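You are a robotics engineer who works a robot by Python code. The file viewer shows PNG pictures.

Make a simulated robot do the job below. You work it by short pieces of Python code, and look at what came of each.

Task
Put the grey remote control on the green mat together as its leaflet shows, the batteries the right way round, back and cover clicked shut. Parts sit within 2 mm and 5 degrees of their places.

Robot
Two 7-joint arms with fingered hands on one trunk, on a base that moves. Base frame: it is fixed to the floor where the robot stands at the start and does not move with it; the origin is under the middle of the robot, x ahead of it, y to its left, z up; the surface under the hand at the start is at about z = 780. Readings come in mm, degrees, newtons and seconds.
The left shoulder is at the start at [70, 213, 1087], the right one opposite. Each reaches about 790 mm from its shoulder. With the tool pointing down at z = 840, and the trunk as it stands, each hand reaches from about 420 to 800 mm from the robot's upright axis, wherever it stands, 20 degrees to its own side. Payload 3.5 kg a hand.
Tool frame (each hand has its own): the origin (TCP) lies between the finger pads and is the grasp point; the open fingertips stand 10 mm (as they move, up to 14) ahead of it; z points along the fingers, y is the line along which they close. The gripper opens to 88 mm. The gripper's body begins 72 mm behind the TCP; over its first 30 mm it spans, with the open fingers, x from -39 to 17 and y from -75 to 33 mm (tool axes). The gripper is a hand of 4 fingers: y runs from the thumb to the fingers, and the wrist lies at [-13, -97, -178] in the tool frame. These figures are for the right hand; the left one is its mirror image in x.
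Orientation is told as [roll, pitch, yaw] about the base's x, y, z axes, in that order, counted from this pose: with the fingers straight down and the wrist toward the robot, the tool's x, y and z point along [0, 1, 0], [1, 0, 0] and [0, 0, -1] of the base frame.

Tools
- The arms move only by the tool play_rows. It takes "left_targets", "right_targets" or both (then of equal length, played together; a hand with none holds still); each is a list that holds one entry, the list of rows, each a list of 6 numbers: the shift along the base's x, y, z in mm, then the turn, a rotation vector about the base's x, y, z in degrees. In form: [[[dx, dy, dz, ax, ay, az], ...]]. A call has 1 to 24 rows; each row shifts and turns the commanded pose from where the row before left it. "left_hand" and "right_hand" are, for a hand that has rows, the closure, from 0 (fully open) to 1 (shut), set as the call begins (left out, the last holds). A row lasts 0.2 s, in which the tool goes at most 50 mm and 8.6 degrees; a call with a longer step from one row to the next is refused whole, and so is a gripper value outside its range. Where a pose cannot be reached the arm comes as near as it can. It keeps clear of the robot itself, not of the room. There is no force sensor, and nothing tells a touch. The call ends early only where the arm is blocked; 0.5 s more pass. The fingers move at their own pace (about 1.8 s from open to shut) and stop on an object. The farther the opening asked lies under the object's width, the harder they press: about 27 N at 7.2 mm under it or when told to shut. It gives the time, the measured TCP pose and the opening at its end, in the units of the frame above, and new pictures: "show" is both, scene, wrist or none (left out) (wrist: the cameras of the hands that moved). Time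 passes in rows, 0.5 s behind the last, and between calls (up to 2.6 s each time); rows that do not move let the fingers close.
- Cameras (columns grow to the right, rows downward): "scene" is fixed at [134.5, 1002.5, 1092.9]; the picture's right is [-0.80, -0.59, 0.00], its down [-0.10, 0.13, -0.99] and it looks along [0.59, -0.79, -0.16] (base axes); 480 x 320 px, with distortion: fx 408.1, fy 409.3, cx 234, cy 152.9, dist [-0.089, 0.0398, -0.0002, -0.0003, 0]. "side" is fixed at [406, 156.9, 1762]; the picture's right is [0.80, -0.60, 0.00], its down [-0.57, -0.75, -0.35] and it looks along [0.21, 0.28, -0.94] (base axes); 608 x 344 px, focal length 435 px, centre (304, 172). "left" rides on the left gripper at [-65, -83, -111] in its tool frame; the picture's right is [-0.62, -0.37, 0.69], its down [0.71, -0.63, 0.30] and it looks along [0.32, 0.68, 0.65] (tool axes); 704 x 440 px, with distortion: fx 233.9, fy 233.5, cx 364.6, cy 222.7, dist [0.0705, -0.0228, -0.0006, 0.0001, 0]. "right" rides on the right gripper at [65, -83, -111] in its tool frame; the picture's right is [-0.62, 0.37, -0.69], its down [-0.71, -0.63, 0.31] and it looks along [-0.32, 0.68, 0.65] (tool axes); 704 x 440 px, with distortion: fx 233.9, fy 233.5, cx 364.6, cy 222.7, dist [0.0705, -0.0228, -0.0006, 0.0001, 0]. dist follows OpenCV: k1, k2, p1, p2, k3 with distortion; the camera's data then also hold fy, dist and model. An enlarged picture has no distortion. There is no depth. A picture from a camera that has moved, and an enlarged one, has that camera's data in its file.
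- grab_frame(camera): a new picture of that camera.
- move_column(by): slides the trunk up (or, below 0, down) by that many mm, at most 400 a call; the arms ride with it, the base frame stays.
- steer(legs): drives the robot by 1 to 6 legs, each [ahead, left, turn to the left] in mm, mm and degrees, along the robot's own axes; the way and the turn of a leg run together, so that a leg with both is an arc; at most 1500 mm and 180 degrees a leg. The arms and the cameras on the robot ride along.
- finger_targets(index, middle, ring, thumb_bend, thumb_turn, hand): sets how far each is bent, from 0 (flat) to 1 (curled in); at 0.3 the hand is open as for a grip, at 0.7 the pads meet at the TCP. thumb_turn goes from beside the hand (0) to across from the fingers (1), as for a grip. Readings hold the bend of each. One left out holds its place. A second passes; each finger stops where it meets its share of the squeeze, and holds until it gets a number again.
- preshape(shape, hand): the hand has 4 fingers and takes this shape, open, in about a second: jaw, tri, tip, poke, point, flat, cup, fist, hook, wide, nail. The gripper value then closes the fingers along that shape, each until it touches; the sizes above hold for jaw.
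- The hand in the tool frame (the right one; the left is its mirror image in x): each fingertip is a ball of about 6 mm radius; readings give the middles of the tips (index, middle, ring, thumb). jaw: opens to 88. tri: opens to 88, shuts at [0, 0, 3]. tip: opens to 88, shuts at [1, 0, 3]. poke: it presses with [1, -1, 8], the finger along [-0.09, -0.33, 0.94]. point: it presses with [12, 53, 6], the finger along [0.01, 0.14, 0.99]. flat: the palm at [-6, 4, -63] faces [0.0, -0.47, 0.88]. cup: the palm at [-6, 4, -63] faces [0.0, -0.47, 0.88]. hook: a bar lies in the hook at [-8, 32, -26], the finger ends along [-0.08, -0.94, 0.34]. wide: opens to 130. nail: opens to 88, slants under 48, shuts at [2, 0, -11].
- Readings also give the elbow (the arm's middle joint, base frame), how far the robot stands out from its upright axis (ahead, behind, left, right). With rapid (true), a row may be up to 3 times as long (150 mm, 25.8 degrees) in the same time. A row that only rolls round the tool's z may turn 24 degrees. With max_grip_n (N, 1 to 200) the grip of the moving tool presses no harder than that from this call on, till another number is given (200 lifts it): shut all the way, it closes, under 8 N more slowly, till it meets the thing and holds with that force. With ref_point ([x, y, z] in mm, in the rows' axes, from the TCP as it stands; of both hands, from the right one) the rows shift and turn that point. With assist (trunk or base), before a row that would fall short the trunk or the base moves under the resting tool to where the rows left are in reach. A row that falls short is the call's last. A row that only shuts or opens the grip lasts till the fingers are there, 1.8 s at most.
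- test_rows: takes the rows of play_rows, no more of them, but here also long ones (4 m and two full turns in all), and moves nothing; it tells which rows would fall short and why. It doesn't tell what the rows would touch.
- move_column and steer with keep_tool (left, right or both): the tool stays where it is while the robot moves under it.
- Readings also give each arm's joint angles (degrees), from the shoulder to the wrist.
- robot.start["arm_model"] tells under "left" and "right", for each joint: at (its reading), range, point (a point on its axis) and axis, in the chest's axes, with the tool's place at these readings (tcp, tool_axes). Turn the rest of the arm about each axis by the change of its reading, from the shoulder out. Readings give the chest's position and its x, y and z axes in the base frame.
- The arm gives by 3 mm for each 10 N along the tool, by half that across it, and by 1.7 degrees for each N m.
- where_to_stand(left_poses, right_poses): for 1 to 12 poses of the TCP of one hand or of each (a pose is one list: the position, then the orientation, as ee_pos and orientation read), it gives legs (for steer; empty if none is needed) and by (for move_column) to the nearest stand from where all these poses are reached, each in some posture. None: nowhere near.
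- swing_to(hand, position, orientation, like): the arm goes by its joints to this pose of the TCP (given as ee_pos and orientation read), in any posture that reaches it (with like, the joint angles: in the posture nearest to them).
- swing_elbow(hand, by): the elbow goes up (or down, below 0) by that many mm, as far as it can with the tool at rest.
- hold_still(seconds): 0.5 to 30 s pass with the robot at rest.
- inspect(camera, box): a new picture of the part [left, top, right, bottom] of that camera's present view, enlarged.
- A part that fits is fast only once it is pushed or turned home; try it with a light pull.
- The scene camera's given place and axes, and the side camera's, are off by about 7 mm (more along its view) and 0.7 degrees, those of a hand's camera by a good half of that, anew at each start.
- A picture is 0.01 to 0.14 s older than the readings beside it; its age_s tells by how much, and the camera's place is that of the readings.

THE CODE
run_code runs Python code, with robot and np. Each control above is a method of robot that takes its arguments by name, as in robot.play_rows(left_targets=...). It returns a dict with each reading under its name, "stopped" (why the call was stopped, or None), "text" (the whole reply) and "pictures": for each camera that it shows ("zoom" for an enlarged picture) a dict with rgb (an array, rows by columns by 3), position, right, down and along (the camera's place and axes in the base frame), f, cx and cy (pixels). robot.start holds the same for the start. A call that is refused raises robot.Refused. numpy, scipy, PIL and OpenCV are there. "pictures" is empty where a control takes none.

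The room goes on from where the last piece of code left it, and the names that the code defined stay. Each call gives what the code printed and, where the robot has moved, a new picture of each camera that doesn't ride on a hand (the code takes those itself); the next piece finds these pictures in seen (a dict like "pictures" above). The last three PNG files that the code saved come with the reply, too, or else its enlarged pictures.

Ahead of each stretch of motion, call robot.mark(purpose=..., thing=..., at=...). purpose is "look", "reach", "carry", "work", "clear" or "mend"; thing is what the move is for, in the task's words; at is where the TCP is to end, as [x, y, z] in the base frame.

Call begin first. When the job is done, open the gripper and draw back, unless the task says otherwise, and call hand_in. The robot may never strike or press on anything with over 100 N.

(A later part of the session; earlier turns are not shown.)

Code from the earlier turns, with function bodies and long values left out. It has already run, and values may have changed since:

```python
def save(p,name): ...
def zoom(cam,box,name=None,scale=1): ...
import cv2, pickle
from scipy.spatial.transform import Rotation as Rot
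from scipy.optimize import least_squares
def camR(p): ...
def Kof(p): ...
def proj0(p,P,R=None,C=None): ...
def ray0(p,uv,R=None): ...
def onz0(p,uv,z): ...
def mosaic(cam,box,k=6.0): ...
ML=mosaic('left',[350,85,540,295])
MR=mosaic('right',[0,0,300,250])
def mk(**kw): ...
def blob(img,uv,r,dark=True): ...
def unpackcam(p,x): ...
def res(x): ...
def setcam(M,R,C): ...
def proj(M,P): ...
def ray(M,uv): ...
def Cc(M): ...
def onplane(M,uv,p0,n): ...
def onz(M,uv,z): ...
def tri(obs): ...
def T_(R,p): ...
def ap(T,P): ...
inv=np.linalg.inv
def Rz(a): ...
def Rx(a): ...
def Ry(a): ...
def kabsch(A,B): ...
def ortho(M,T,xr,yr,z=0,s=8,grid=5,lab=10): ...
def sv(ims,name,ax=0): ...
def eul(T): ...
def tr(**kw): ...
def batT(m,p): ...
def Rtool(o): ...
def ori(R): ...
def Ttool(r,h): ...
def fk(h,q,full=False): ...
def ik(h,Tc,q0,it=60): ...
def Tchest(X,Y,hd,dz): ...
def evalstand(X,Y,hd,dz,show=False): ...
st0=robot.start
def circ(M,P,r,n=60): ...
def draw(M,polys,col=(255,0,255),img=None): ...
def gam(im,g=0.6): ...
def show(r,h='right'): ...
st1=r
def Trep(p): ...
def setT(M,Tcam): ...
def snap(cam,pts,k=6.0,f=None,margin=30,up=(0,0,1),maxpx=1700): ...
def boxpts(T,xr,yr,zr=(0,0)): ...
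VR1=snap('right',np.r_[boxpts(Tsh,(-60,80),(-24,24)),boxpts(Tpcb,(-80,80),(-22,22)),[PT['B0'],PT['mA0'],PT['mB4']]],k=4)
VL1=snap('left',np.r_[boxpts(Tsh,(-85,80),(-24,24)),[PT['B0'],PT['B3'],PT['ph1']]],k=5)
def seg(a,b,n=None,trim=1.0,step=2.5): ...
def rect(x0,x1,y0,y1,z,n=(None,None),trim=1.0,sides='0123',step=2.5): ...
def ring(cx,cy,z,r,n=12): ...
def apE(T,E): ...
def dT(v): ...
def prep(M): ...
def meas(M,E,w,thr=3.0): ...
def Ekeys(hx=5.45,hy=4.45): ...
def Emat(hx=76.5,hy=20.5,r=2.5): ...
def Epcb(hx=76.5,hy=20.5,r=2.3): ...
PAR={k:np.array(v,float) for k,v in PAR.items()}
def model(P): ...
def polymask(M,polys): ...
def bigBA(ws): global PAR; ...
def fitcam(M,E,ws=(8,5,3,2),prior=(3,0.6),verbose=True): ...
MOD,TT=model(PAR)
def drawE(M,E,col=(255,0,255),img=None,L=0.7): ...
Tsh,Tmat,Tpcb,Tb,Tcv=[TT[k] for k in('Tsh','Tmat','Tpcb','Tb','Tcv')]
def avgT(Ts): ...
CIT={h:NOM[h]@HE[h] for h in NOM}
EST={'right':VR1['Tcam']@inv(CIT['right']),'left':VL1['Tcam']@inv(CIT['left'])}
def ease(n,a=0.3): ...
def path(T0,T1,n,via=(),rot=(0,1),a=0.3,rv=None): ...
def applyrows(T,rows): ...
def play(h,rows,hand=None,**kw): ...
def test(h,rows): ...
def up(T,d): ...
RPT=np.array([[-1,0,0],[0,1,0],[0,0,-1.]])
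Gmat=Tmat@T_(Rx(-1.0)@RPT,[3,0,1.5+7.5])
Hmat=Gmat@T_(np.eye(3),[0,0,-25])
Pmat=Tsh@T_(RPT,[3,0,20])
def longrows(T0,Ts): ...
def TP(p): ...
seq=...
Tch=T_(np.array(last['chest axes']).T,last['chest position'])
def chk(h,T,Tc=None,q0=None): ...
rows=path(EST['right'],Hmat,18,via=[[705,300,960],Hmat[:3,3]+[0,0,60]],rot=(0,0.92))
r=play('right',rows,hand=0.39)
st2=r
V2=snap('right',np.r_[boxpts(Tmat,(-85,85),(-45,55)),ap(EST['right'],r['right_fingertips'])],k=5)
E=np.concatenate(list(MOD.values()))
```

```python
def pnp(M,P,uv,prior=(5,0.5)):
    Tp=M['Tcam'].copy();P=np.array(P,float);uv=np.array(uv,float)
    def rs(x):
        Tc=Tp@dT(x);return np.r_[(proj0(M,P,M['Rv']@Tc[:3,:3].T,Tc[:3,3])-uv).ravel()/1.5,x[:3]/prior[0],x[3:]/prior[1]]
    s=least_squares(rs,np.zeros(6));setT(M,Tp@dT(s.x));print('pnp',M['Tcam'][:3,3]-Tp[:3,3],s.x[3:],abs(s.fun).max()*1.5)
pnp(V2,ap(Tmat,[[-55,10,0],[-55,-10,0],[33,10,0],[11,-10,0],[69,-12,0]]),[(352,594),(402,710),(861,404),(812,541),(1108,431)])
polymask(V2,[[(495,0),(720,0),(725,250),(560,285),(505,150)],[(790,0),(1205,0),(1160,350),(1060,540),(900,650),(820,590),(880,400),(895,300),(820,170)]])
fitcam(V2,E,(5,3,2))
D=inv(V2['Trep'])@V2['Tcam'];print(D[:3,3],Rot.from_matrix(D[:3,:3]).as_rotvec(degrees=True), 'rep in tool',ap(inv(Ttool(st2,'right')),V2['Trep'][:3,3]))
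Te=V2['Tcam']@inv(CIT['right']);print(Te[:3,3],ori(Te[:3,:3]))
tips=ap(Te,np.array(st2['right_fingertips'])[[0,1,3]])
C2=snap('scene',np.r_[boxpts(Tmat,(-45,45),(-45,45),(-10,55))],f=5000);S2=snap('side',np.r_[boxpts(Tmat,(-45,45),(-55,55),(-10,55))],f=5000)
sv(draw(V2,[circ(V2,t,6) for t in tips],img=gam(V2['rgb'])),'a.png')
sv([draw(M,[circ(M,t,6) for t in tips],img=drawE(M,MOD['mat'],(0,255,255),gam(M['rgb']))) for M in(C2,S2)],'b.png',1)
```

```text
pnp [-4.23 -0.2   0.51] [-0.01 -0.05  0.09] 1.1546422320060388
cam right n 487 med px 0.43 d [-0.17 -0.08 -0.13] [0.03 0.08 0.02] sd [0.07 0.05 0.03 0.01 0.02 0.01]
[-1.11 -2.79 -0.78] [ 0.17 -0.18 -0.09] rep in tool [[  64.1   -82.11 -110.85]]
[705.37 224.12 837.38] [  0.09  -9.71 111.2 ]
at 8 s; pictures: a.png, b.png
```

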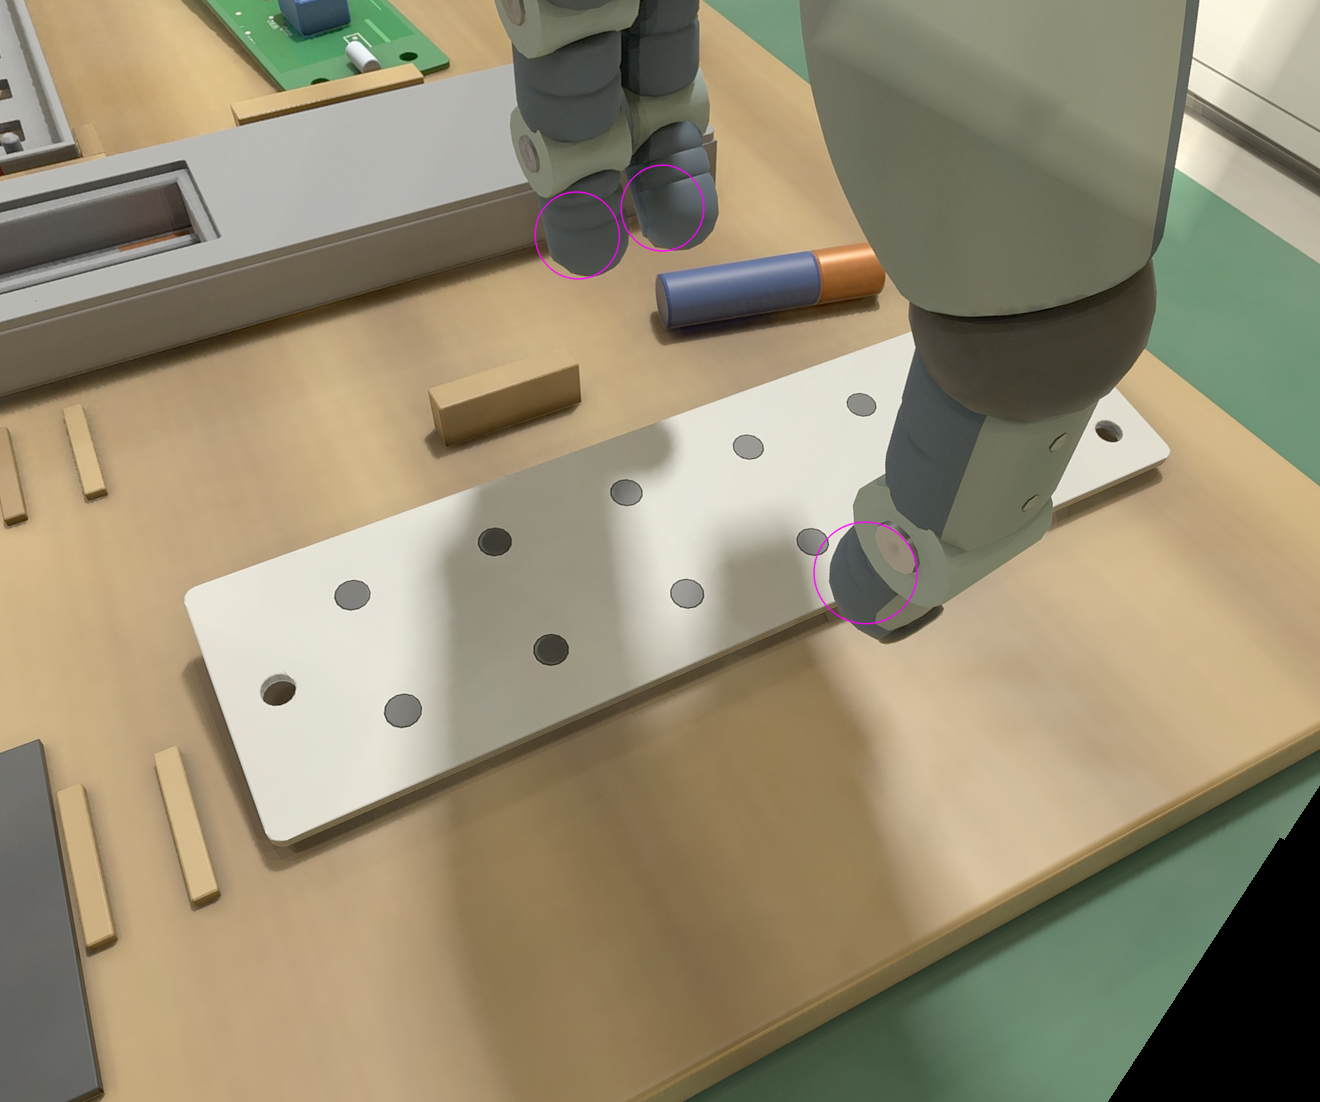

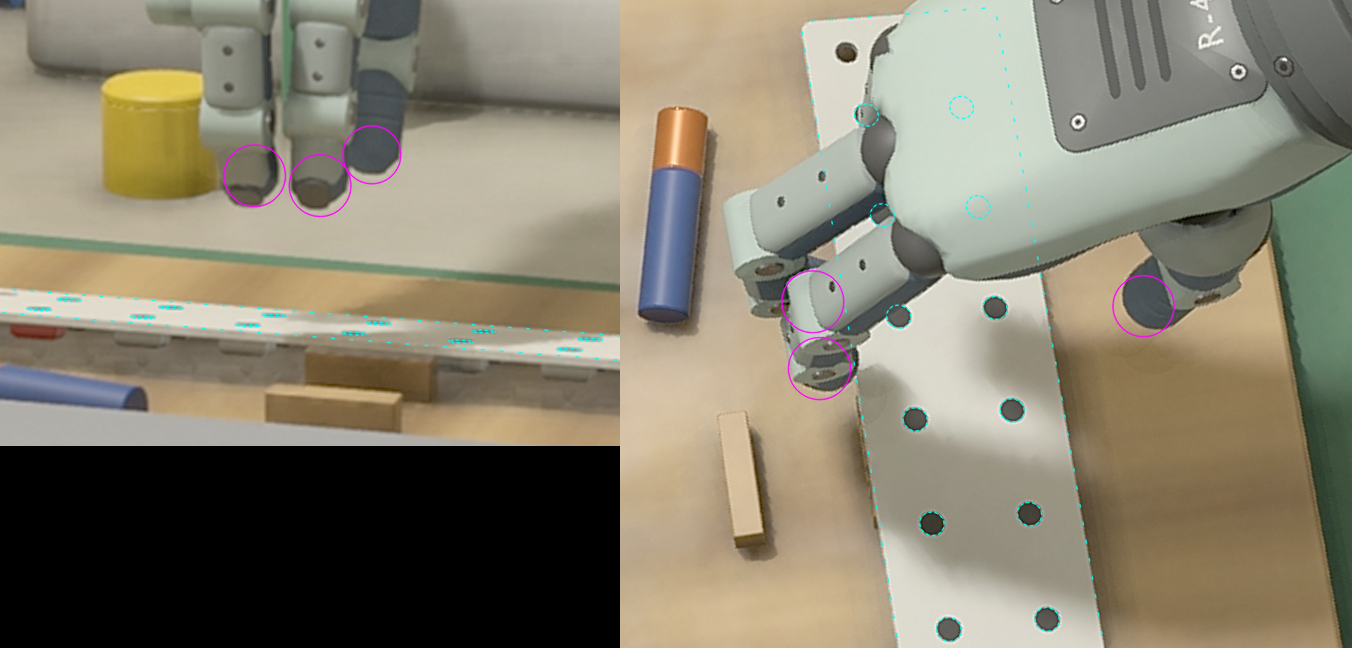

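```python
P_i,e=tri([(V2,np.array([586,233.])),(C2,np.array([318,180.])),(S2,np.array([827,361.]))]);print(ap(inv(Te),P_i),e)
P_m,e=tri([(V2,np.array([676,208.])),(C2,np.array([247,177.]))]);print(ap(inv(Te),P_m),e)
P_t,e=tri([(V2,np.array([880,574.])),(C2,np.array([374,145.])),(S2,np.array([1152,298.]))]);print(ap(inv(Te),P_t),e)
print(np.array(st2['right_fingertips'])[[0,1,3]], 'reading in Te',ap(inv(Te),st2['right_ee_pos']))
print(ap(inv(Tmat),[P_i,P_m,P_t]))
Z=snap('right',[P_t+[0,0,20],P_t+[0,0,-10],P_t+[15,0,0],P_t-[15,0,0],P_i+[-10,0,10],P_m+[0,0,15]],f=2400);setT(Z,V2['Tcam'])
C3=snap('scene',[P_t+[0,0,20],P_t+[0,0,-10],P_t+[-15,0,0],P_m+[10,0,-10]],f=12000)
sv([draw(M,[circ(M,t,6) for t in(P_i,P_m,P_t)],img=gam(M['rgb'],.5)) for M in(Z,C3)],'a.png',1)
```

```text
[[ 15.24 -43.2  -21.09]] [[259.8, 338.8], [141.2, -140.8], [-216.1, -29.0]]
[[-8.65 31.38  2.98]] [[-0.9, 1.0], [-0.7, -0.6]]
[[ 10.91 -93.83 -22.92]] [[390.9, 497.3], [120.0, -128.5], [-290.6, -13.7]]
[[  6.6  32.4   3.7]
 [ -6.8  31.9   2.7]
 [  0.1 -33.4   3.3]] reading in Te [[-3.48 -2.48  0.05]]
[[-17.71 -41.29  56.94]
 [  6.32  32.94  31.95]
 [-13.49 -91.91  59.39]]
at 8 s; pictures: none, as the robot has not moved
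```

```python
w0=C2['rgb'].shape[1];print(w0,Z['rgb'].shape,C3['rgb'].shape)
P_i,e=tri([(V2,np.array([586,233.])),(C2,np.array([318,180.])),(S2,np.array([827-w0,361.]))]);print(ap(inv(Te),P_i),e)
P_t,e=tri([(V2,np.array([880,574.])),(C2,np.array([374,145.])),(S2,np.array([1152-w0,298.]))]);print(ap(inv(Te),P_t),e)
print(ap(inv(Tmat),[P_i,P_m,P_t]))
Z=snap('right',[P_t+[0,0,20],P_t+[0,0,-10],P_t+[15,0,0],P_t-[15,0,0],P_i+[-10,0,10],P_m+[0,0,15]],f=2000);setT(Z,V2['Tcam'])
C3=snap('scene',[P_t+[0,0,20],P_t+[0,0,-10],P_t+[-15,0,0],P_m+[10,0,-10]],f=12000)
sv([draw(M,[circ(M,t,6) for t in(P_i,P_m,P_t)],img=gam(M['rgb'],.5)) for M in(Z,C3)],'d.png',1)
```

```text
620 (1515, 1700, 3) (759, 886, 3)
[[ 5.74 31.09  2.58]] [[1.0, 1.0], [-0.2, -0.9], [-0.7, 0.9]]
[[ -0.35 -35.02   1.34]] [[-0.3, -0.7], [-1.9, -0.3], [1.1, 1.9]]
[[ -8.06  32.68  32.35]
 [  6.32  32.94  31.95]
 [ -2.11 -33.43  34.41]]
at 8 s; pictures: d.png
```

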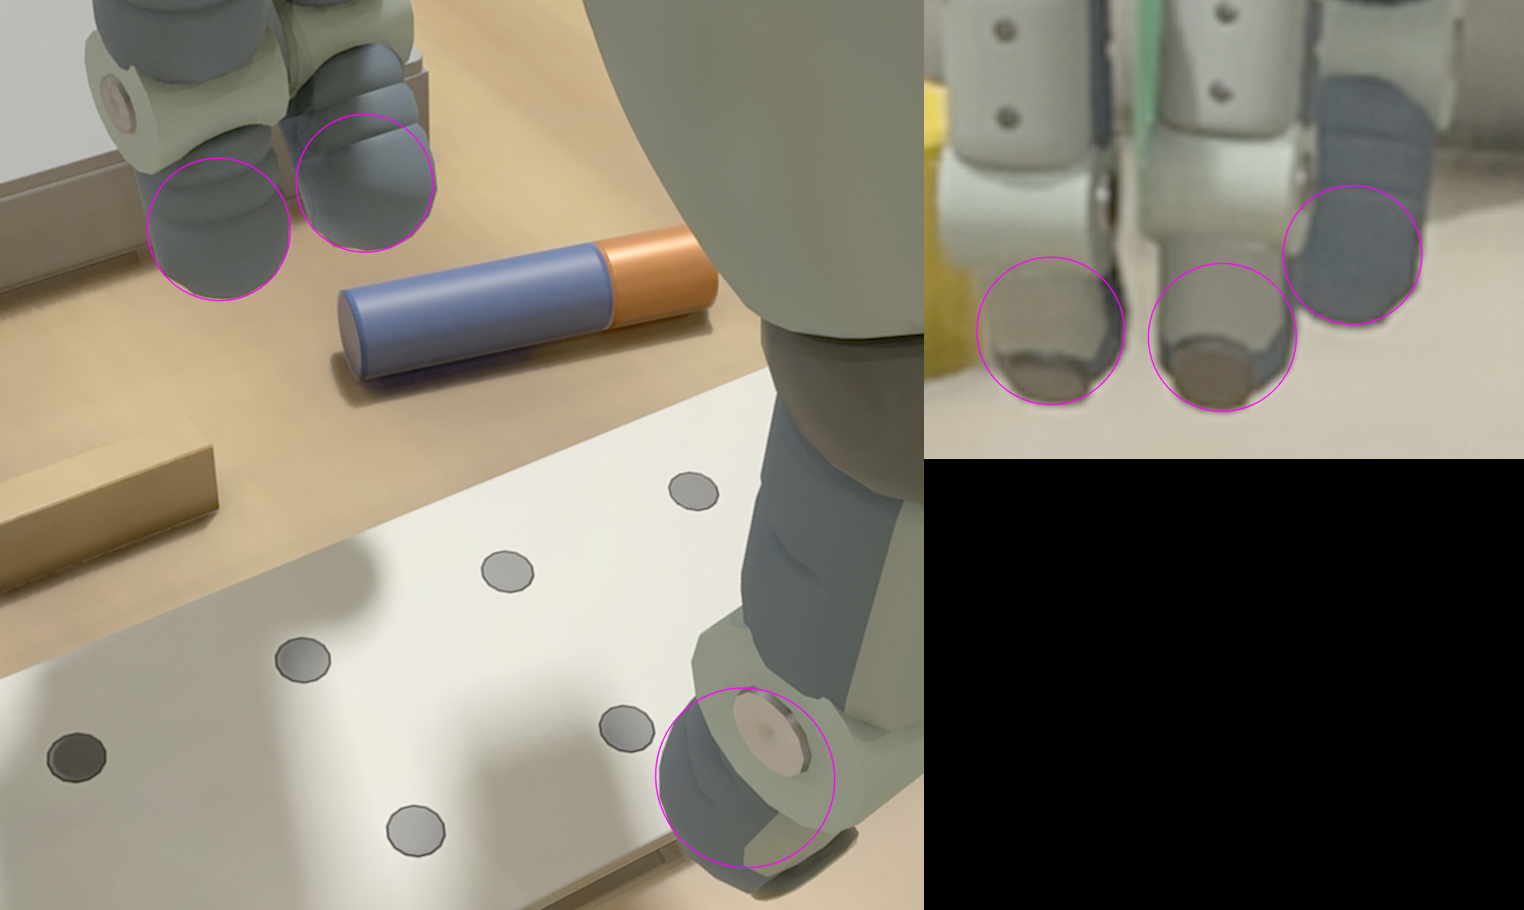

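```python
CIT['right']=inv(T_(np.eye(3),[-1.05,-1.15,-0.6]))@CIT['right']
def relocate(h,M): 
    EST[h]=M['Tcam']@inv(CIT[h]); print(h,'tool',EST[h][:3,3],ori(EST[h][:3,:3])); return EST[h]
relocate('right',V2)
Gmat=Tmat@T_(Rx(-1.3)@RPT,[2.5,0.5,1.7+3.2])
print(ap(Gmat,[[0,-30,3.2],[0,-26.7,3.2]]),ap(inv(Tmat)@Gmat,[[0,-26.7,3.2],[6.6,25.5,3.2],[-7,25.5,3.2]]))
rows=path(EST['right'],Gmat,7,via=[Gmat[:3,3]-Gmat[:3,2]*14])
r=play('right',rows,hand=0.465)
def snapH(h,pts,**kw):
    M=snap(h,pts,**kw); setT(M,EST[h]@CIT[h]); return M
def handmask(M,h,r,extra=[]):
    T=M['Tcam']@inv(CIT[h]);sx=1 if h=='right' else -1;m=np.zeros(M['rgb'].shape[:2],np.uint8);tp=np.array(r[h+'_fingertips'])
    def caps(a,b,ra,rb):
        for t in np.linspace(0,1,12):
            P=ap(T,np.array(a)*(1-t)+np.array(b)*t)[0]
            if (P-M['C'])@M['R'][2]>25: cv2.fillPoly(m,[np.clip(circ(M,P,ra*(1-t)+rb*t),-1e4,1e4).astype(np.int32)],1)
    for t in tp[:3]: caps(t,[t[0],t[1]+12,t[2]-22],8,11);caps([t[0],t[1]+12,t[2]-22],[t[0],20,-65],11,13)
    t=tp[3];caps(t,[t[0],t[1]-9,t[2]-10],9,12);caps([t[0],t[1]-9,t[2]-10],[0,t[1]*.5-22,-40],12,13);caps([0,t[1]*.5-22,-45],[0,-35,-80],17,24)
    M['mask']=m>0
V3=snapH('right',np.r_[boxpts(Tmat,(-85,85),(-45,55))],k=5);handmask(V3,'right',r)
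fitcam(V3,E,(10,6,3,2),prior=(1,.3));Te=relocate('right',V3)
tips=ap(Te,np.array(r['right_fingertips'])[[0,1,3]]);print(tips,ap(inv(Tmat),tips))
im=V3['rgb'].copy();im[V3['mask']]//=2
sv(draw(V3,[circ(V3,t,6) for t in tips],(0,255,255),img=drawE(V3,E,img=gam(im))),'a.png')
```

```text
right tool [706.8  223.35 837.77] [  0.09  -9.71 111.2 ]
[[718.86 202.87 799.34]
 [717.68 205.9  799.86]] [[  2.5  -26.27   2.31]
 [ -4.1   25.92   1.12]
 [  9.5   25.92   1.12]]
stopped None t 9.8 right [712.1, 229.6, 806.9] [0.0, -9.1, 111.2] open 46.0 bend [0.49, 0.49, 0.95, 0.49, 1.0] 
 tips [[6.8, 28.5, 2.8], [-6.9, 30.3, 2.8], [-20.9, -5.6, -45.7], [0.1, -30.0, 3.4]] 
 q [96.6, 21.0, 44.8, 51.1, 10.2, -67.2, -118.2] chest [129.3, 276.6, 1085.4]
 est [708.28 229.99 807.25] [  0.08  -9.12 111.32]
cam right n 308 med px 0.49 d [-0.09 -0.25  2.56] [-0.12 -0.02  0.1 ] sd [0.1  0.06 0.04 0.02 0.03 0.02]
right tool [708.41 229.57 809.66] [  0.14  -9.07 111.17]
[[691.74 253.77 811.41]
 [703.87 260.38 811.66]
 [718.82 202.41 801.58]] [[ -4.27  28.95   3.88]
 [  9.44  30.72   3.83]
 [  2.29 -29.56   4.66]]
at 10 s; pictures: scene, side, a.png
```

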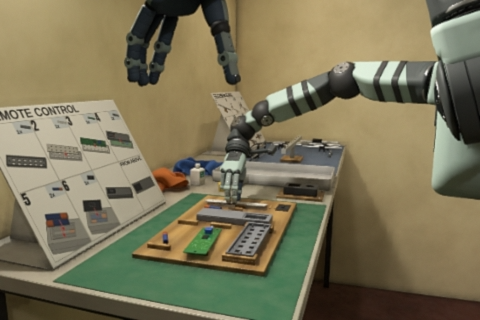

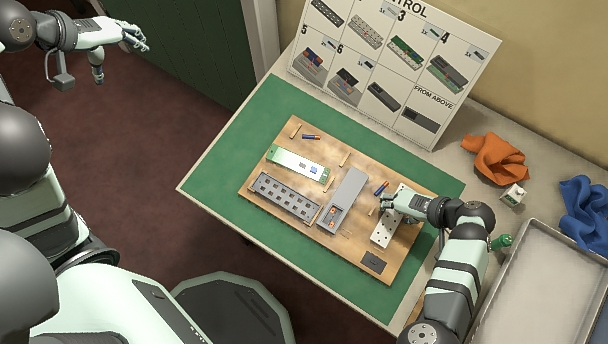

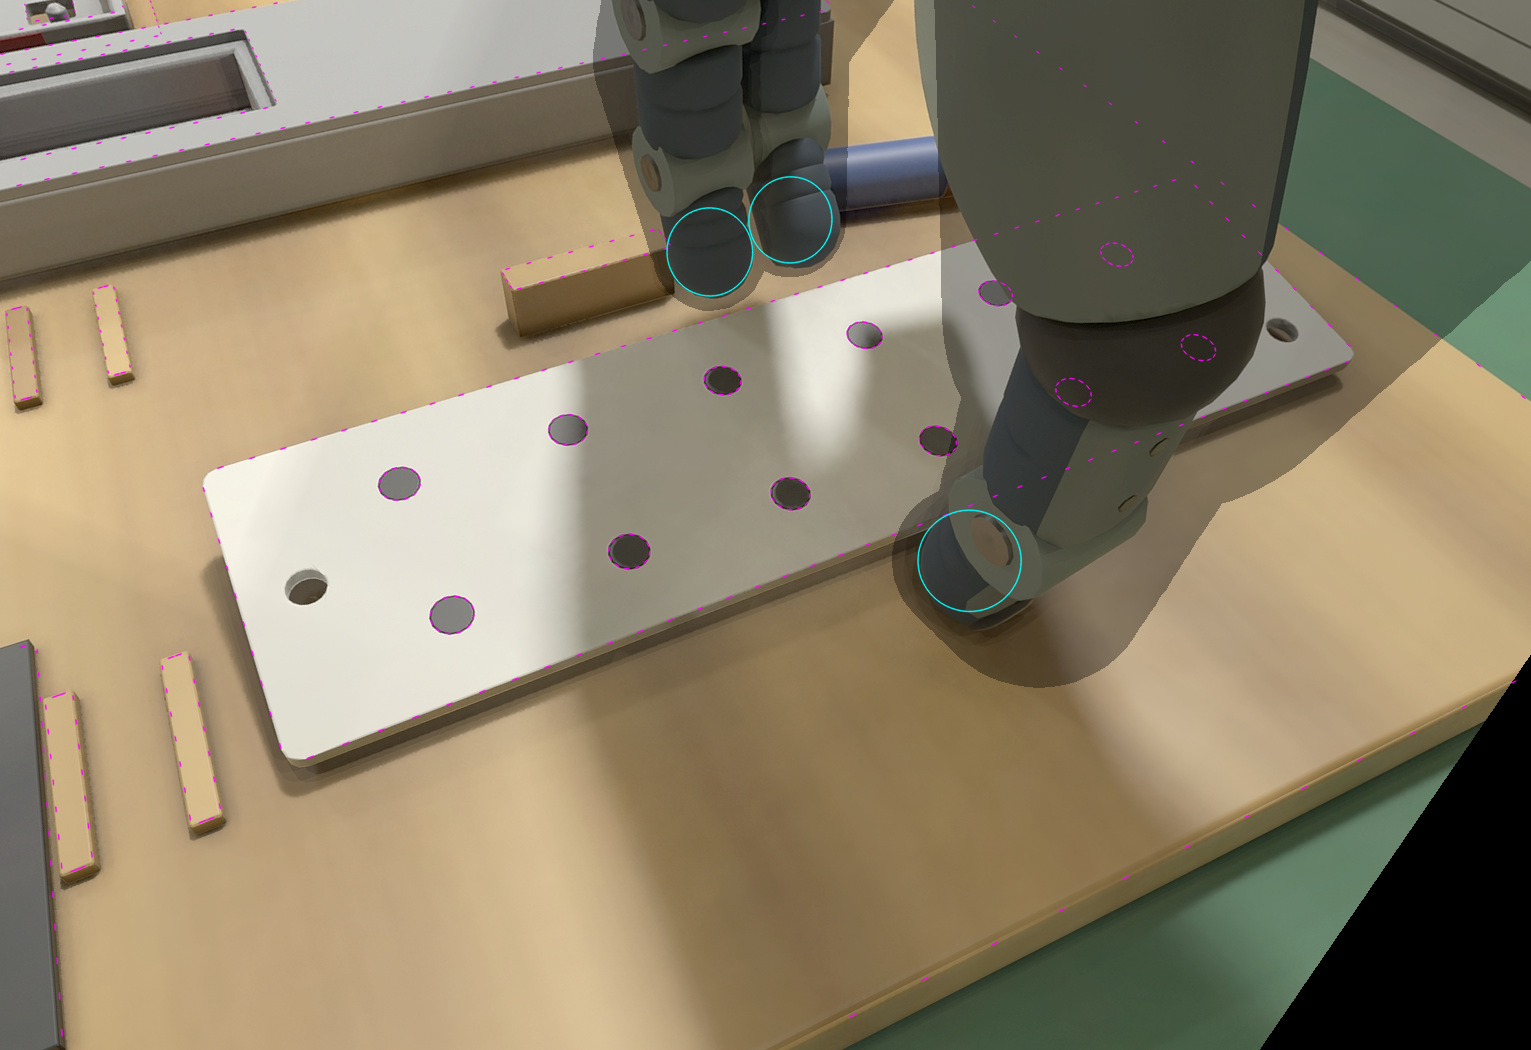

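```python
st3=r
def FK(st,h): return T_(np.array(st['chest axes']).T,st['chest position'])@fk(h,st[h+'_joint angles'])
print(FK(st3,'right')[:3,3]-FK(st2,'right')[:3,3], V3['Tcam'][:3,3]-V2['Tcam'][:3,3], V3['Trep'][:3,3]-V2['Trep'][:3,3],np.array(st3['right_ee_pos'])-st2['right_ee_pos'],rows.sum(0))
Pt=tips[2]
Z=snapH('right',[Pt+[0,0,15],Pt+[0,0,-15],Pt+[20,0,0],Pt-[20,0,0]],f=2400)
C3=snap('scene',[Pt+[0,0,20],Pt+[0,0,-10],Pt+[-15,0,0],tips[1]+[10,0,-15]],f=10000)
S3=snap('side',[Pt+[20,0,0],Pt+[-20,0,0],Pt+[0,20,0],Pt+[0,-20,0]],f=10000)
sv([draw(M,[circ(M,t,6) for t in tips],img=gam(M['rgb'],.5)) for M in(Z,C3,S3)],'d.png',1)
```

```text
[  1.78   6.54 -30.37] [  1.25   7.26 -26.95] [  1.7   6.7 -29.4] [  2.6   6.5 -30. ] [  1.48   6.64 -30.52  -0.55  -0.23   0.12]
at 10 s; pictures: d.png
```

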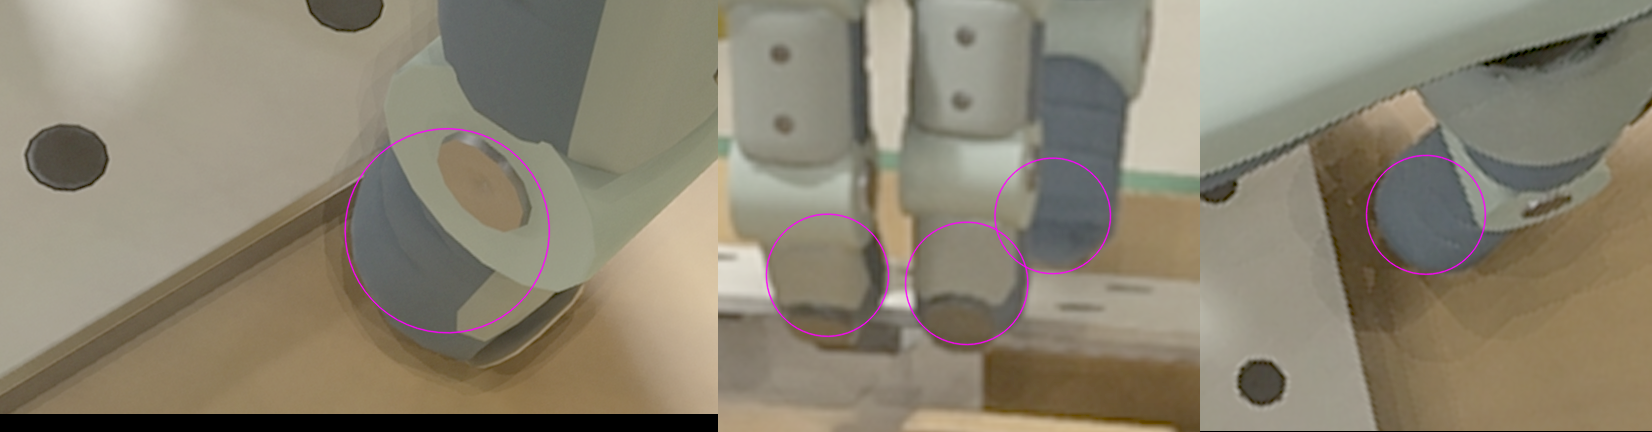

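```python
V3b=snapH('right',np.r_[boxpts(Tmat,(-85,85),(-45,55))],k=5);handmask(V3b,'right',r)
fitcam(V3b,E,(10,6,3,2),prior=(1,.3));Te=relocate('right',V3b)
for M in(MR,VR1,V2,V3,V3b,ML,VL1): print(M['cam'],M['Tcam'][:3,3]-M['Trep'][:3,3],M['Trep'][:3,3])
for M,s in((MR,st0),(VR1,st1),(V2,st2),(V3b,st3)):
    T=M['Tcam']@inv(CIT['right']);print(T[:3,3]-s['right_ee_pos'],T[:3,3]-FK(s,'right')[:3,3],ori(T[:3,:3])-s['right_orientation'])
```

```text
cam right n 333 med px 0.47 d [-0.05 -0.21 -0.33] [0.06 0.13 0.03] sd [0.08 0.04 0.03 0.01 0.03 0.01]
right tool [708.38 229.59 809.61] [  0.1   -9.21 111.15]
right [ 0.52 -1.93  0.41] [ 473.7  132.3 1106.7]
right [-1.55 -0.82  0.46] [ 578.3  472.3 1106.2]
right [-2.99 -0.4   0.72] [685.7 107.2 932.5]
right [-3.44  0.16  3.17] [687.4 113.9 903.1]
right [-3.5  -0.04  2.84] [687.4 113.9 903.1]
left [ 2.59 -2.93  4.  ] [ 262.2  323.4 1207.2]
left [ 2.86 -2.14  3.62] [ 340.5  632.4 1206.6]
[-1.17 -0.74  3.31] [2.31 1.04 0.15] [ 0.08 -0.04  0.01]
[-1.88  0.31  0.66] [ 1.67  1.04 -1.01] [-0.08  0.04 -0.01]
[-2.7   0.25  0.87] [-1.7   0.71 -0.79] [ 0.09 -0.11 -0.  ]
[-3.72 -0.01  2.71] [-1.9   0.41  1.42] [ 0.1  -0.11 -0.05]
at 10 s; pictures: 249_zoom.png, 250_zoom.png, 251_zoom.png
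```

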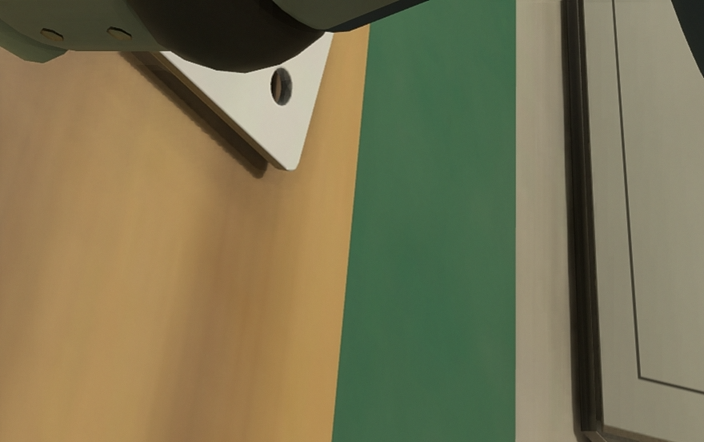

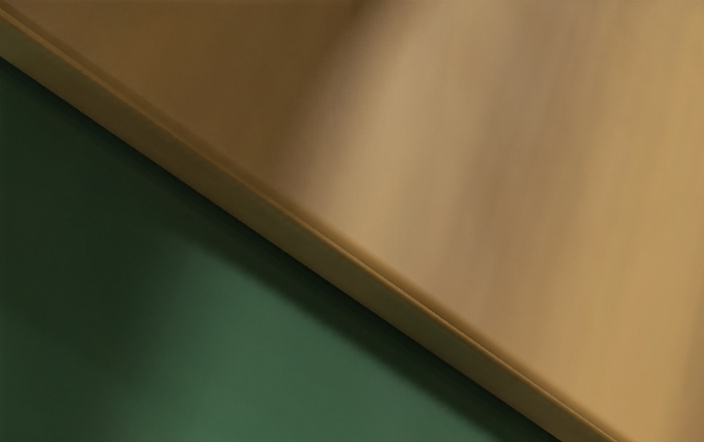

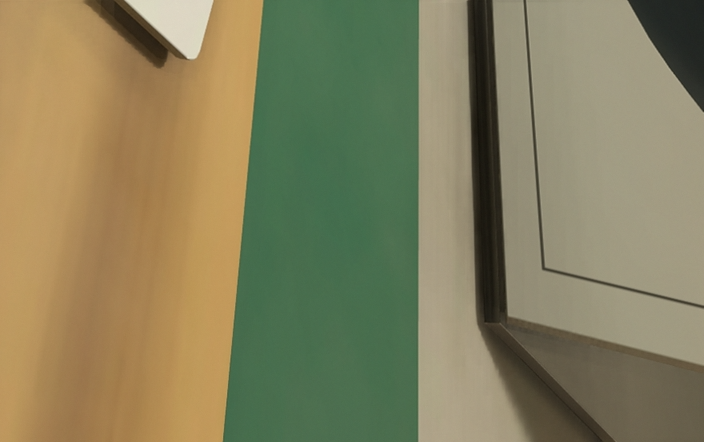

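```python
def locate(h,r,pts,E_,k=5,ws=(10,6,3,2),name='a.png',prior=(1.5,.3),extra=None,**kw):
    M=snapH(h,pts,k=k,**kw);handmask(M,h,r);T0=EST[h].copy()
    fitcam(M,E_,ws,prior=prior);Te=relocate(h,M);print(' vs commanded',Te[:3,3]-T0[:3,3],' vs FK',Te[:3,3]-FK(r,h)[:3,3],' vs rep',M['Tcam'][:3,3]-M['Trep'][:3,3])
    M['tips']=ap(Te,np.array(r[h+'_fingertips']))
    if name: sv(draw(M,[circ(M,t,6) for t in M['tips'][[0,1,3]]],(0,255,255),img=drawE(M,E_,img=gam(M['rgb'],.7))),name)
    return M
r=play('right',[[0,0.2,-1.0,0,0,0],[0,0.2,-1.0,0,0,0]])
V4=locate('right',r,boxpts(Tmat,(-80,60),(-40,45)),E)
print(V4['tips'],ap(inv(Tmat),V4['tips']))
```

```text
stopped None t 10.9 right [711.1, 229.5, 807.4] [0.1, -8.3, 111.4] open 46.9 bend [0.49, 0.49, 0.95, 0.49, 1.0] 
 tips [[6.8, 28.5, 2.8], [-6.9, 30.3, 2.8], [-20.9, -5.6, -45.7], [-0.4, -30.7, 2.3]] 
 q [96.8, 20.4, 44.1, 50.8, 10.3, -67.2, -118.1] chest [127.4, 276.0, 1084.7]
 est [708.38 229.99 807.61] [  0.1   -9.21 111.15]
cam right n 239 med px 0.39 d [1.4  1.11 1.74] [-0.01 -0.79 -0.18] sd [0.1  0.07 0.04 0.02 0.04 0.02]
right tool [708.85 230.08 807.92] [  0.42  -8.58 111.51]
 vs commanded [0.47 0.09 0.31]  vs FK [-0.2   1.77  1.  ]  vs rep [-3.19 -0.34  1.49]
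[[692.02 254.18 809.45]
 [704.11 260.87 809.62]
 [733.13 226.39 852.12]
 [720.21 202.3  801.06]] [[ -3.85  28.87   1.91]
 [  9.84  30.72   1.76]
 [ 24.28  -3.56  51.3 ]
 [  3.55 -30.26   4.26]]
at 11 s; pictures: scene, side, a.png
```

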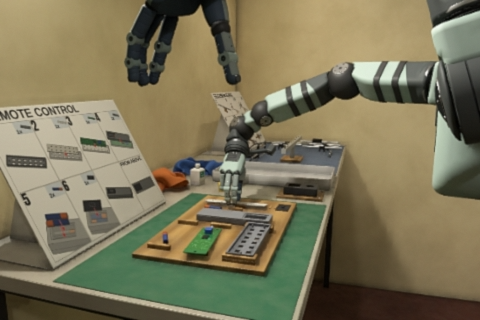

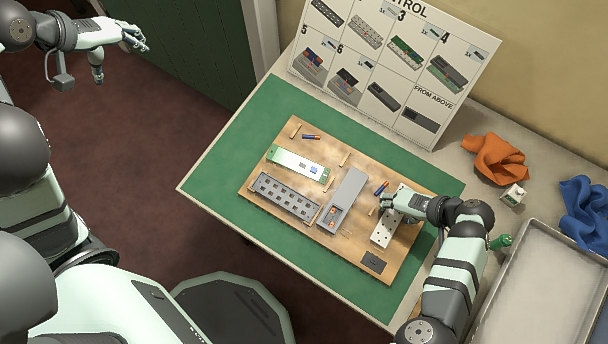

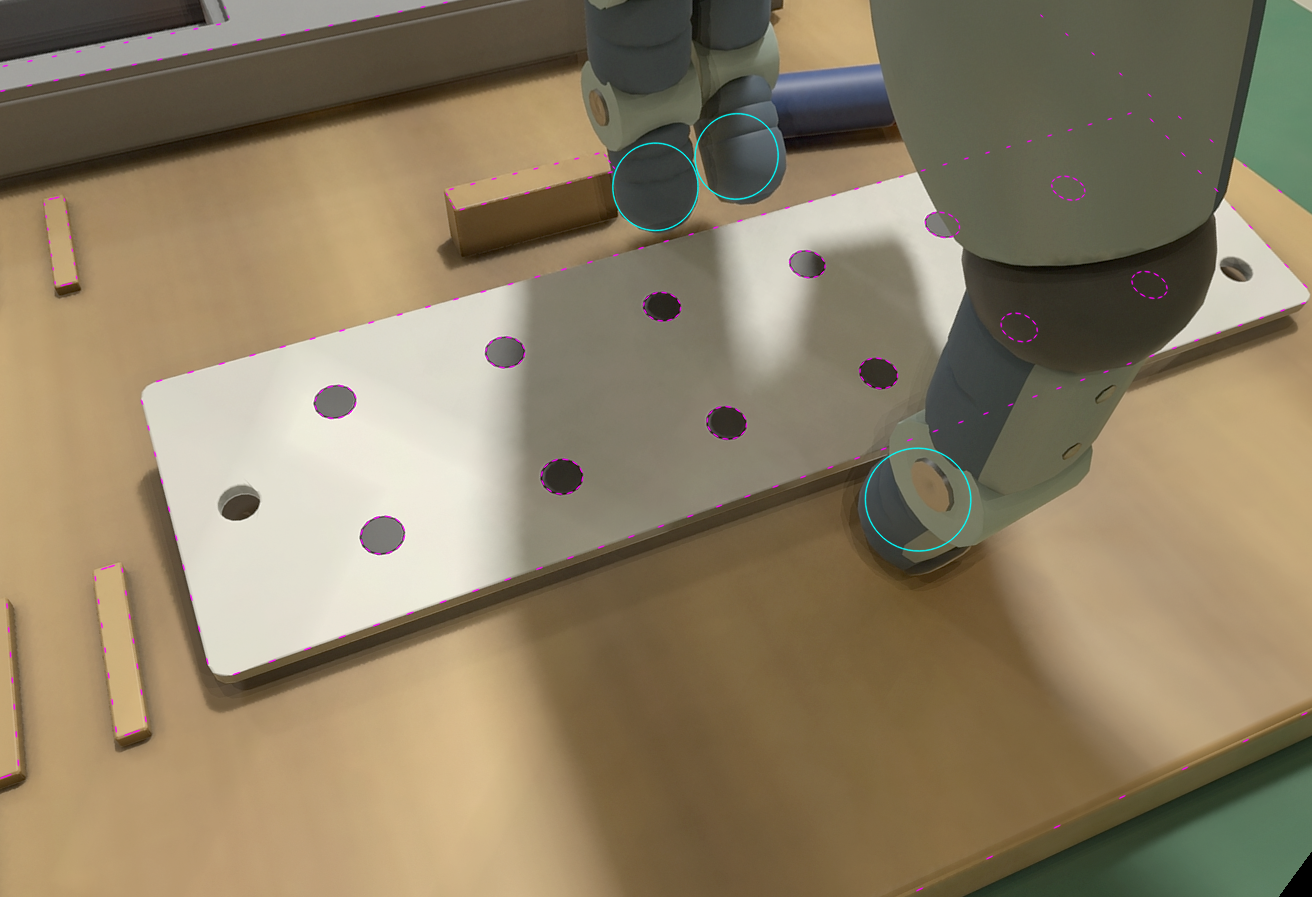

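```python
st4=r
def reproj(Msrc,Mdst):
    H=Kof(Mdst)@Mdst['Rv']@Msrc['Rv'].T@inv(Kof(Msrc)); S=np.array([[1,0,.5],[0,1,.5],[0,0,1]]); H=inv(S)@H@S
    return cv2.warpPerspective(Msrc['rgb'],H,Mdst['rgb'].shape[1::-1],flags=cv2.INTER_CUBIC)
A=reproj(V3b,V4);B=V4['rgb']
def shift(A,B,c,r=22,s=14):
    u,v=c;t=A[v-r:v+r,u-r:u+r];m=cv2.matchTemplate(B[v-r-s:v+r+s,u-r-s:u+r+s],t,cv2.TM_CCOEFF_NORMED);j,i=np.unravel_index(m.argmax(),m.shape);return i-s,j-s,round(float(m.max()),2)
print(shift(A,B,(933,485)),shift(A,B,(1075,450)),shift(A,B,(600,107)),shift(A,B,(915,550)))
sv([cv2.resize(gam(i[400:640,800:1100]),None,fx=2.5,fy=2.5,interpolation=cv2.INTER_CUBIC) for i in(A,B)],'a.png',1)
```

```text
(np.int64(1), np.int64(4), 0.95) (np.int64(1), np.int64(4), 0.99) (np.int64(0), np.int64(0), 0.99) (np.int64(-1), np.int64(4), 0.97)
at 11 s; pictures: a.png
```

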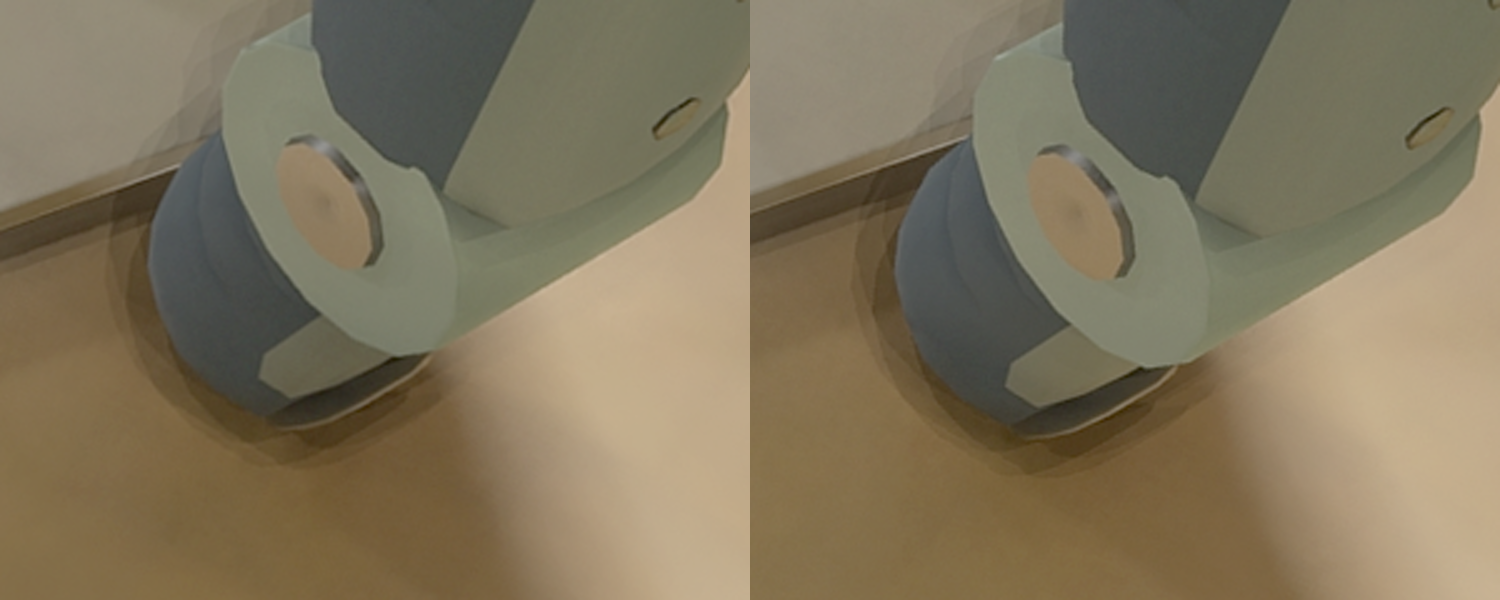

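```python
ax=Rz(111.2)@[0,1,0]
EST['right']=T_(Rtool([0.1,-9.21,111.15]),[708.38,229.99,807.61])
r=play('right',[np.r_[0,0,0.1,ax*0.5],[0]*6,[0,0,-0.3,0,0,0],[0]*6,[0]*6,[0]*6],hand=1.0,max_grip_n=5)
def fitobj(Ms,T0,Eo,ws=(10,6,3,2),prior=(3,3),verbose=True):
    x=np.zeros(6)
    for w in ws:
        ms=[meas(M,apE(T0@dT(x),Eo),w) for M in Ms]
        def rs(x):
            P=ap(T0@dT(x),Eo[:,:3]);return np.concatenate([((proj(M,P[wt>0])-q[wt>0])*n[wt>0]).sum(1)*wt[wt>0]/max(.5,w/4) for M,(q,n,wt) in zip(Ms,ms)]+[x[:3]/prior[0],x[3:]/prior[1]])
        s=least_squares(rs,x,loss='cauchy');x=s.x
    if verbose: print('obj n',len(s.fun),'med',round(np.median(abs(s.fun))*.5,2),'d',x,'sd',np.sqrt(np.diag(inv(s.jac.T@s.jac))))
    return T0@dT(x)
Efix=np.concatenate([MOD[k] for k in('board','bars','rails','nest')])
E1=np.concatenate([MOD[k] for k in MOD if k!='mat'])
V5=locate('right',r,boxpts(Tmat,(-90,80),(-45,60)),E1,name=None)
Em=Emat(*PAR['m']);Tm=fitobj([V5],Tmat,Em)
print(ap(inv(Tm),V5['tips']),Tm[:3,3],eul(Tm))
sv(draw(V5,[circ(V5,t,6) for t in V5['tips'][[0,1,3]]],(0,255,255),img=drawE(V5,np.r_[E1,apE(Tm,Em)],img=gam(V5['rgb'],.7))),'a.png')
```

```text
stopped None t 12.5 right [711.5, 229.7, 807.5] [0.1, -8.3, 111.5] open 33.6 bend [0.56, 0.56, 0.98, 0.53, 1.0] 
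 tips [[8.8, 20.8, 2.7], [-7.0, 21.3, 2.7], [-21.3, -6.1, -51.4], [-0.2, -24.4, 2.1]] 
 q [96.9, 20.4, 44.1, 50.9, 10.3, -67.1, -118.1] chest [127.6, 276.0, 1084.7]
 est [708.38 229.99 807.41] [  0.1   -8.71 111.15]
cam right n 185 med px 0.51 d [0.73 0.66 1.27] [-0.01 -0.4  -0.2 ] sd [0.2  0.07 0.03 0.02 0.06 0.02]
right tool [708.7  230.15 807.99] [  0.17  -8.35 111.4 ]
 vs commanded [0.32 0.16 0.58]  vs FK [-0.69  1.46  0.64]  vs rep [-4.48 -0.31  1.57]
obj n 25 med 0.15 d [ 0.35  0.71  0.29 -0.12  1.38  0.4 ] sd [0.04 0.23 0.78 0.53 0.53 0.14]
[[ -6.14  20.63   1.8 ]
 [  9.66  21.04   2.13]
 [ 22.59  -4.58  57.44]
 [  2.56 -24.57   4.13]] [705.89 230.18 802.76] [10.31  1.37 21.97]
at 12 s; pictures: scene, side, a.png
```

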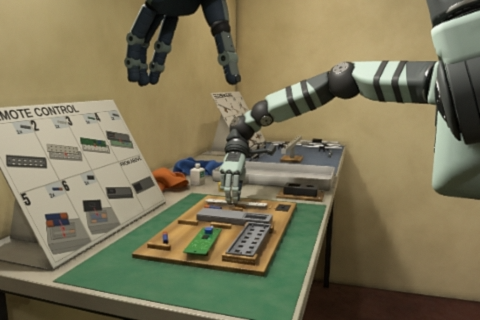

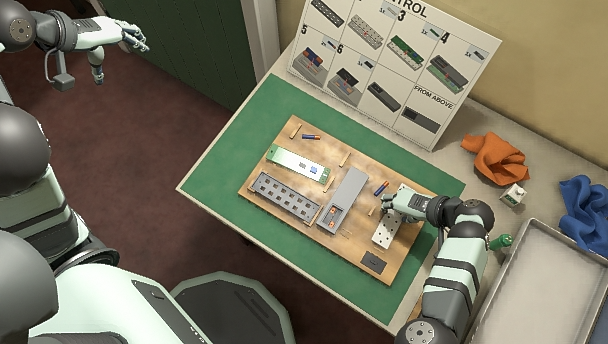

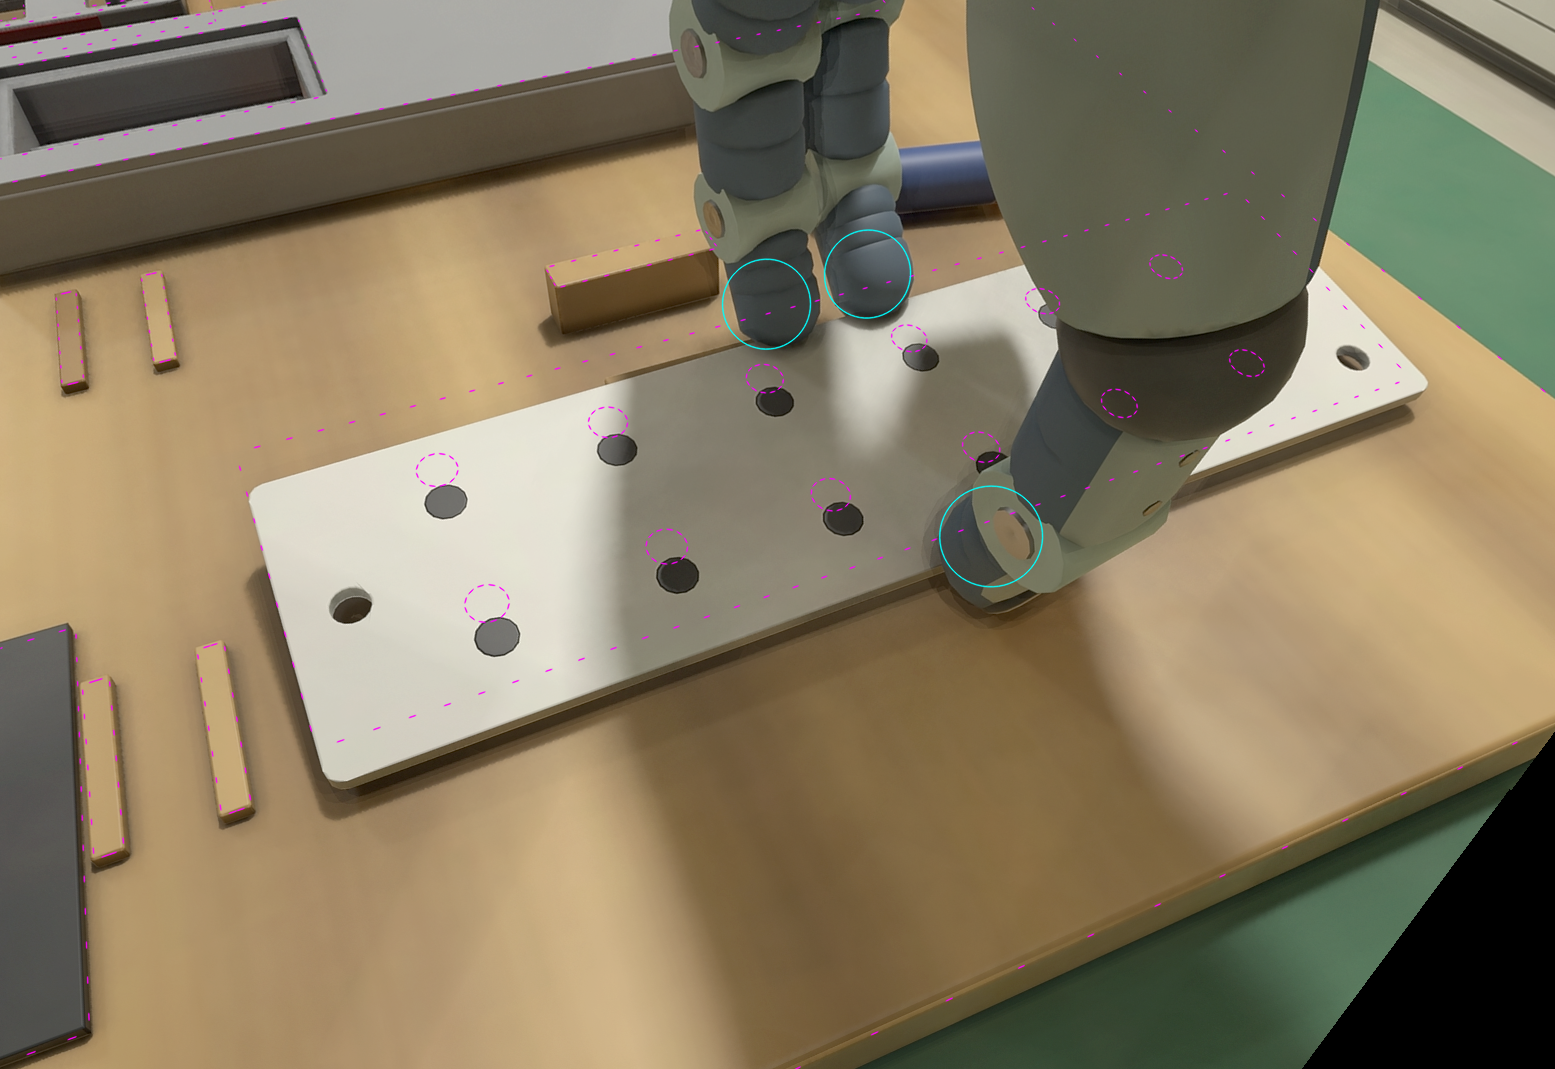

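```python
st5=r
def pnpobj(obs,T0,prior=(10,10)):
    def rs(x): return np.concatenate([(proj(M,ap(T0@dT(x),P))-np.array(uv)).ravel() for M,P,uv in obs]+[x[:3]/prior[0],x[3:]/prior[1]])
    s=least_squares(rs,np.zeros(6));print('pnpobj',s.x,abs(s.fun).max());return T0@dT(s.x)
Tm=pnpobj([(V5,[[-55,10,0],[-55,-10,0],[11,10,0],[-11,-10,0],[69,-12,0]],[(446,501),(497,637),(920,357),(843,519),(1353,358)])],Tmat)
Tm=fitobj([V5],Tm,Em,(4,3,2))
print(ap(inv(Tm),V5['tips']),Tm[:3,3],eul(Tm),ap(inv(Tmat),Tm[:3,3]))
tips=V5['tips'][[0,1,3]]
Z=snapH('right',[tips[2]+[0,0,15],tips[2]+[0,0,-12],tips[2]+[20,0,0],tips[0]-[25,0,0],tips[1]+[0,0,15]],f=2200)
C3=snap('scene',boxpts(Tm,(-40,30),(-25,25),(-10,15)),f=8000)
S3=snap('side',boxpts(Tm,(-40,30),(-35,35),(-10,15)),f=8000)
sv([draw(M,[circ(M,t,6) for t in tips],(0,255,255),img=drawE(M,apE(Tm,Em),img=gam(M['rgb'],.6))) for M in(Z,)],'a.png',1)
sv([draw(M,[circ(M,t,6) for t in tips],(0,255,255),img=drawE(M,apE(Tm,Em),img=gam(M['rgb'],.6))) for M in(C3,S3)],'b.png',1)
```

```text
pnpobj [ 0.16 -3.    0.35 -0.7   0.04  0.59] 0.5934982539440625
obj n 140 med 0.33 d [ 0.04 -0.07  0.06 -0.54  0.03  0.  ] sd [0.02 0.04 0.06 0.07 0.08 0.05]
[[ -5.84  24.4    2.3 ]
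 [  9.97  24.76   2.29]
 [ 24.06  -1.98  56.77]
 [  2.76 -20.87   3.56]] [707.12 226.63 802.19] [ 9.19  0.05 21.92] [[ 0.21 -3.08  0.41]]
at 12 s; pictures: a.png, b.png
```

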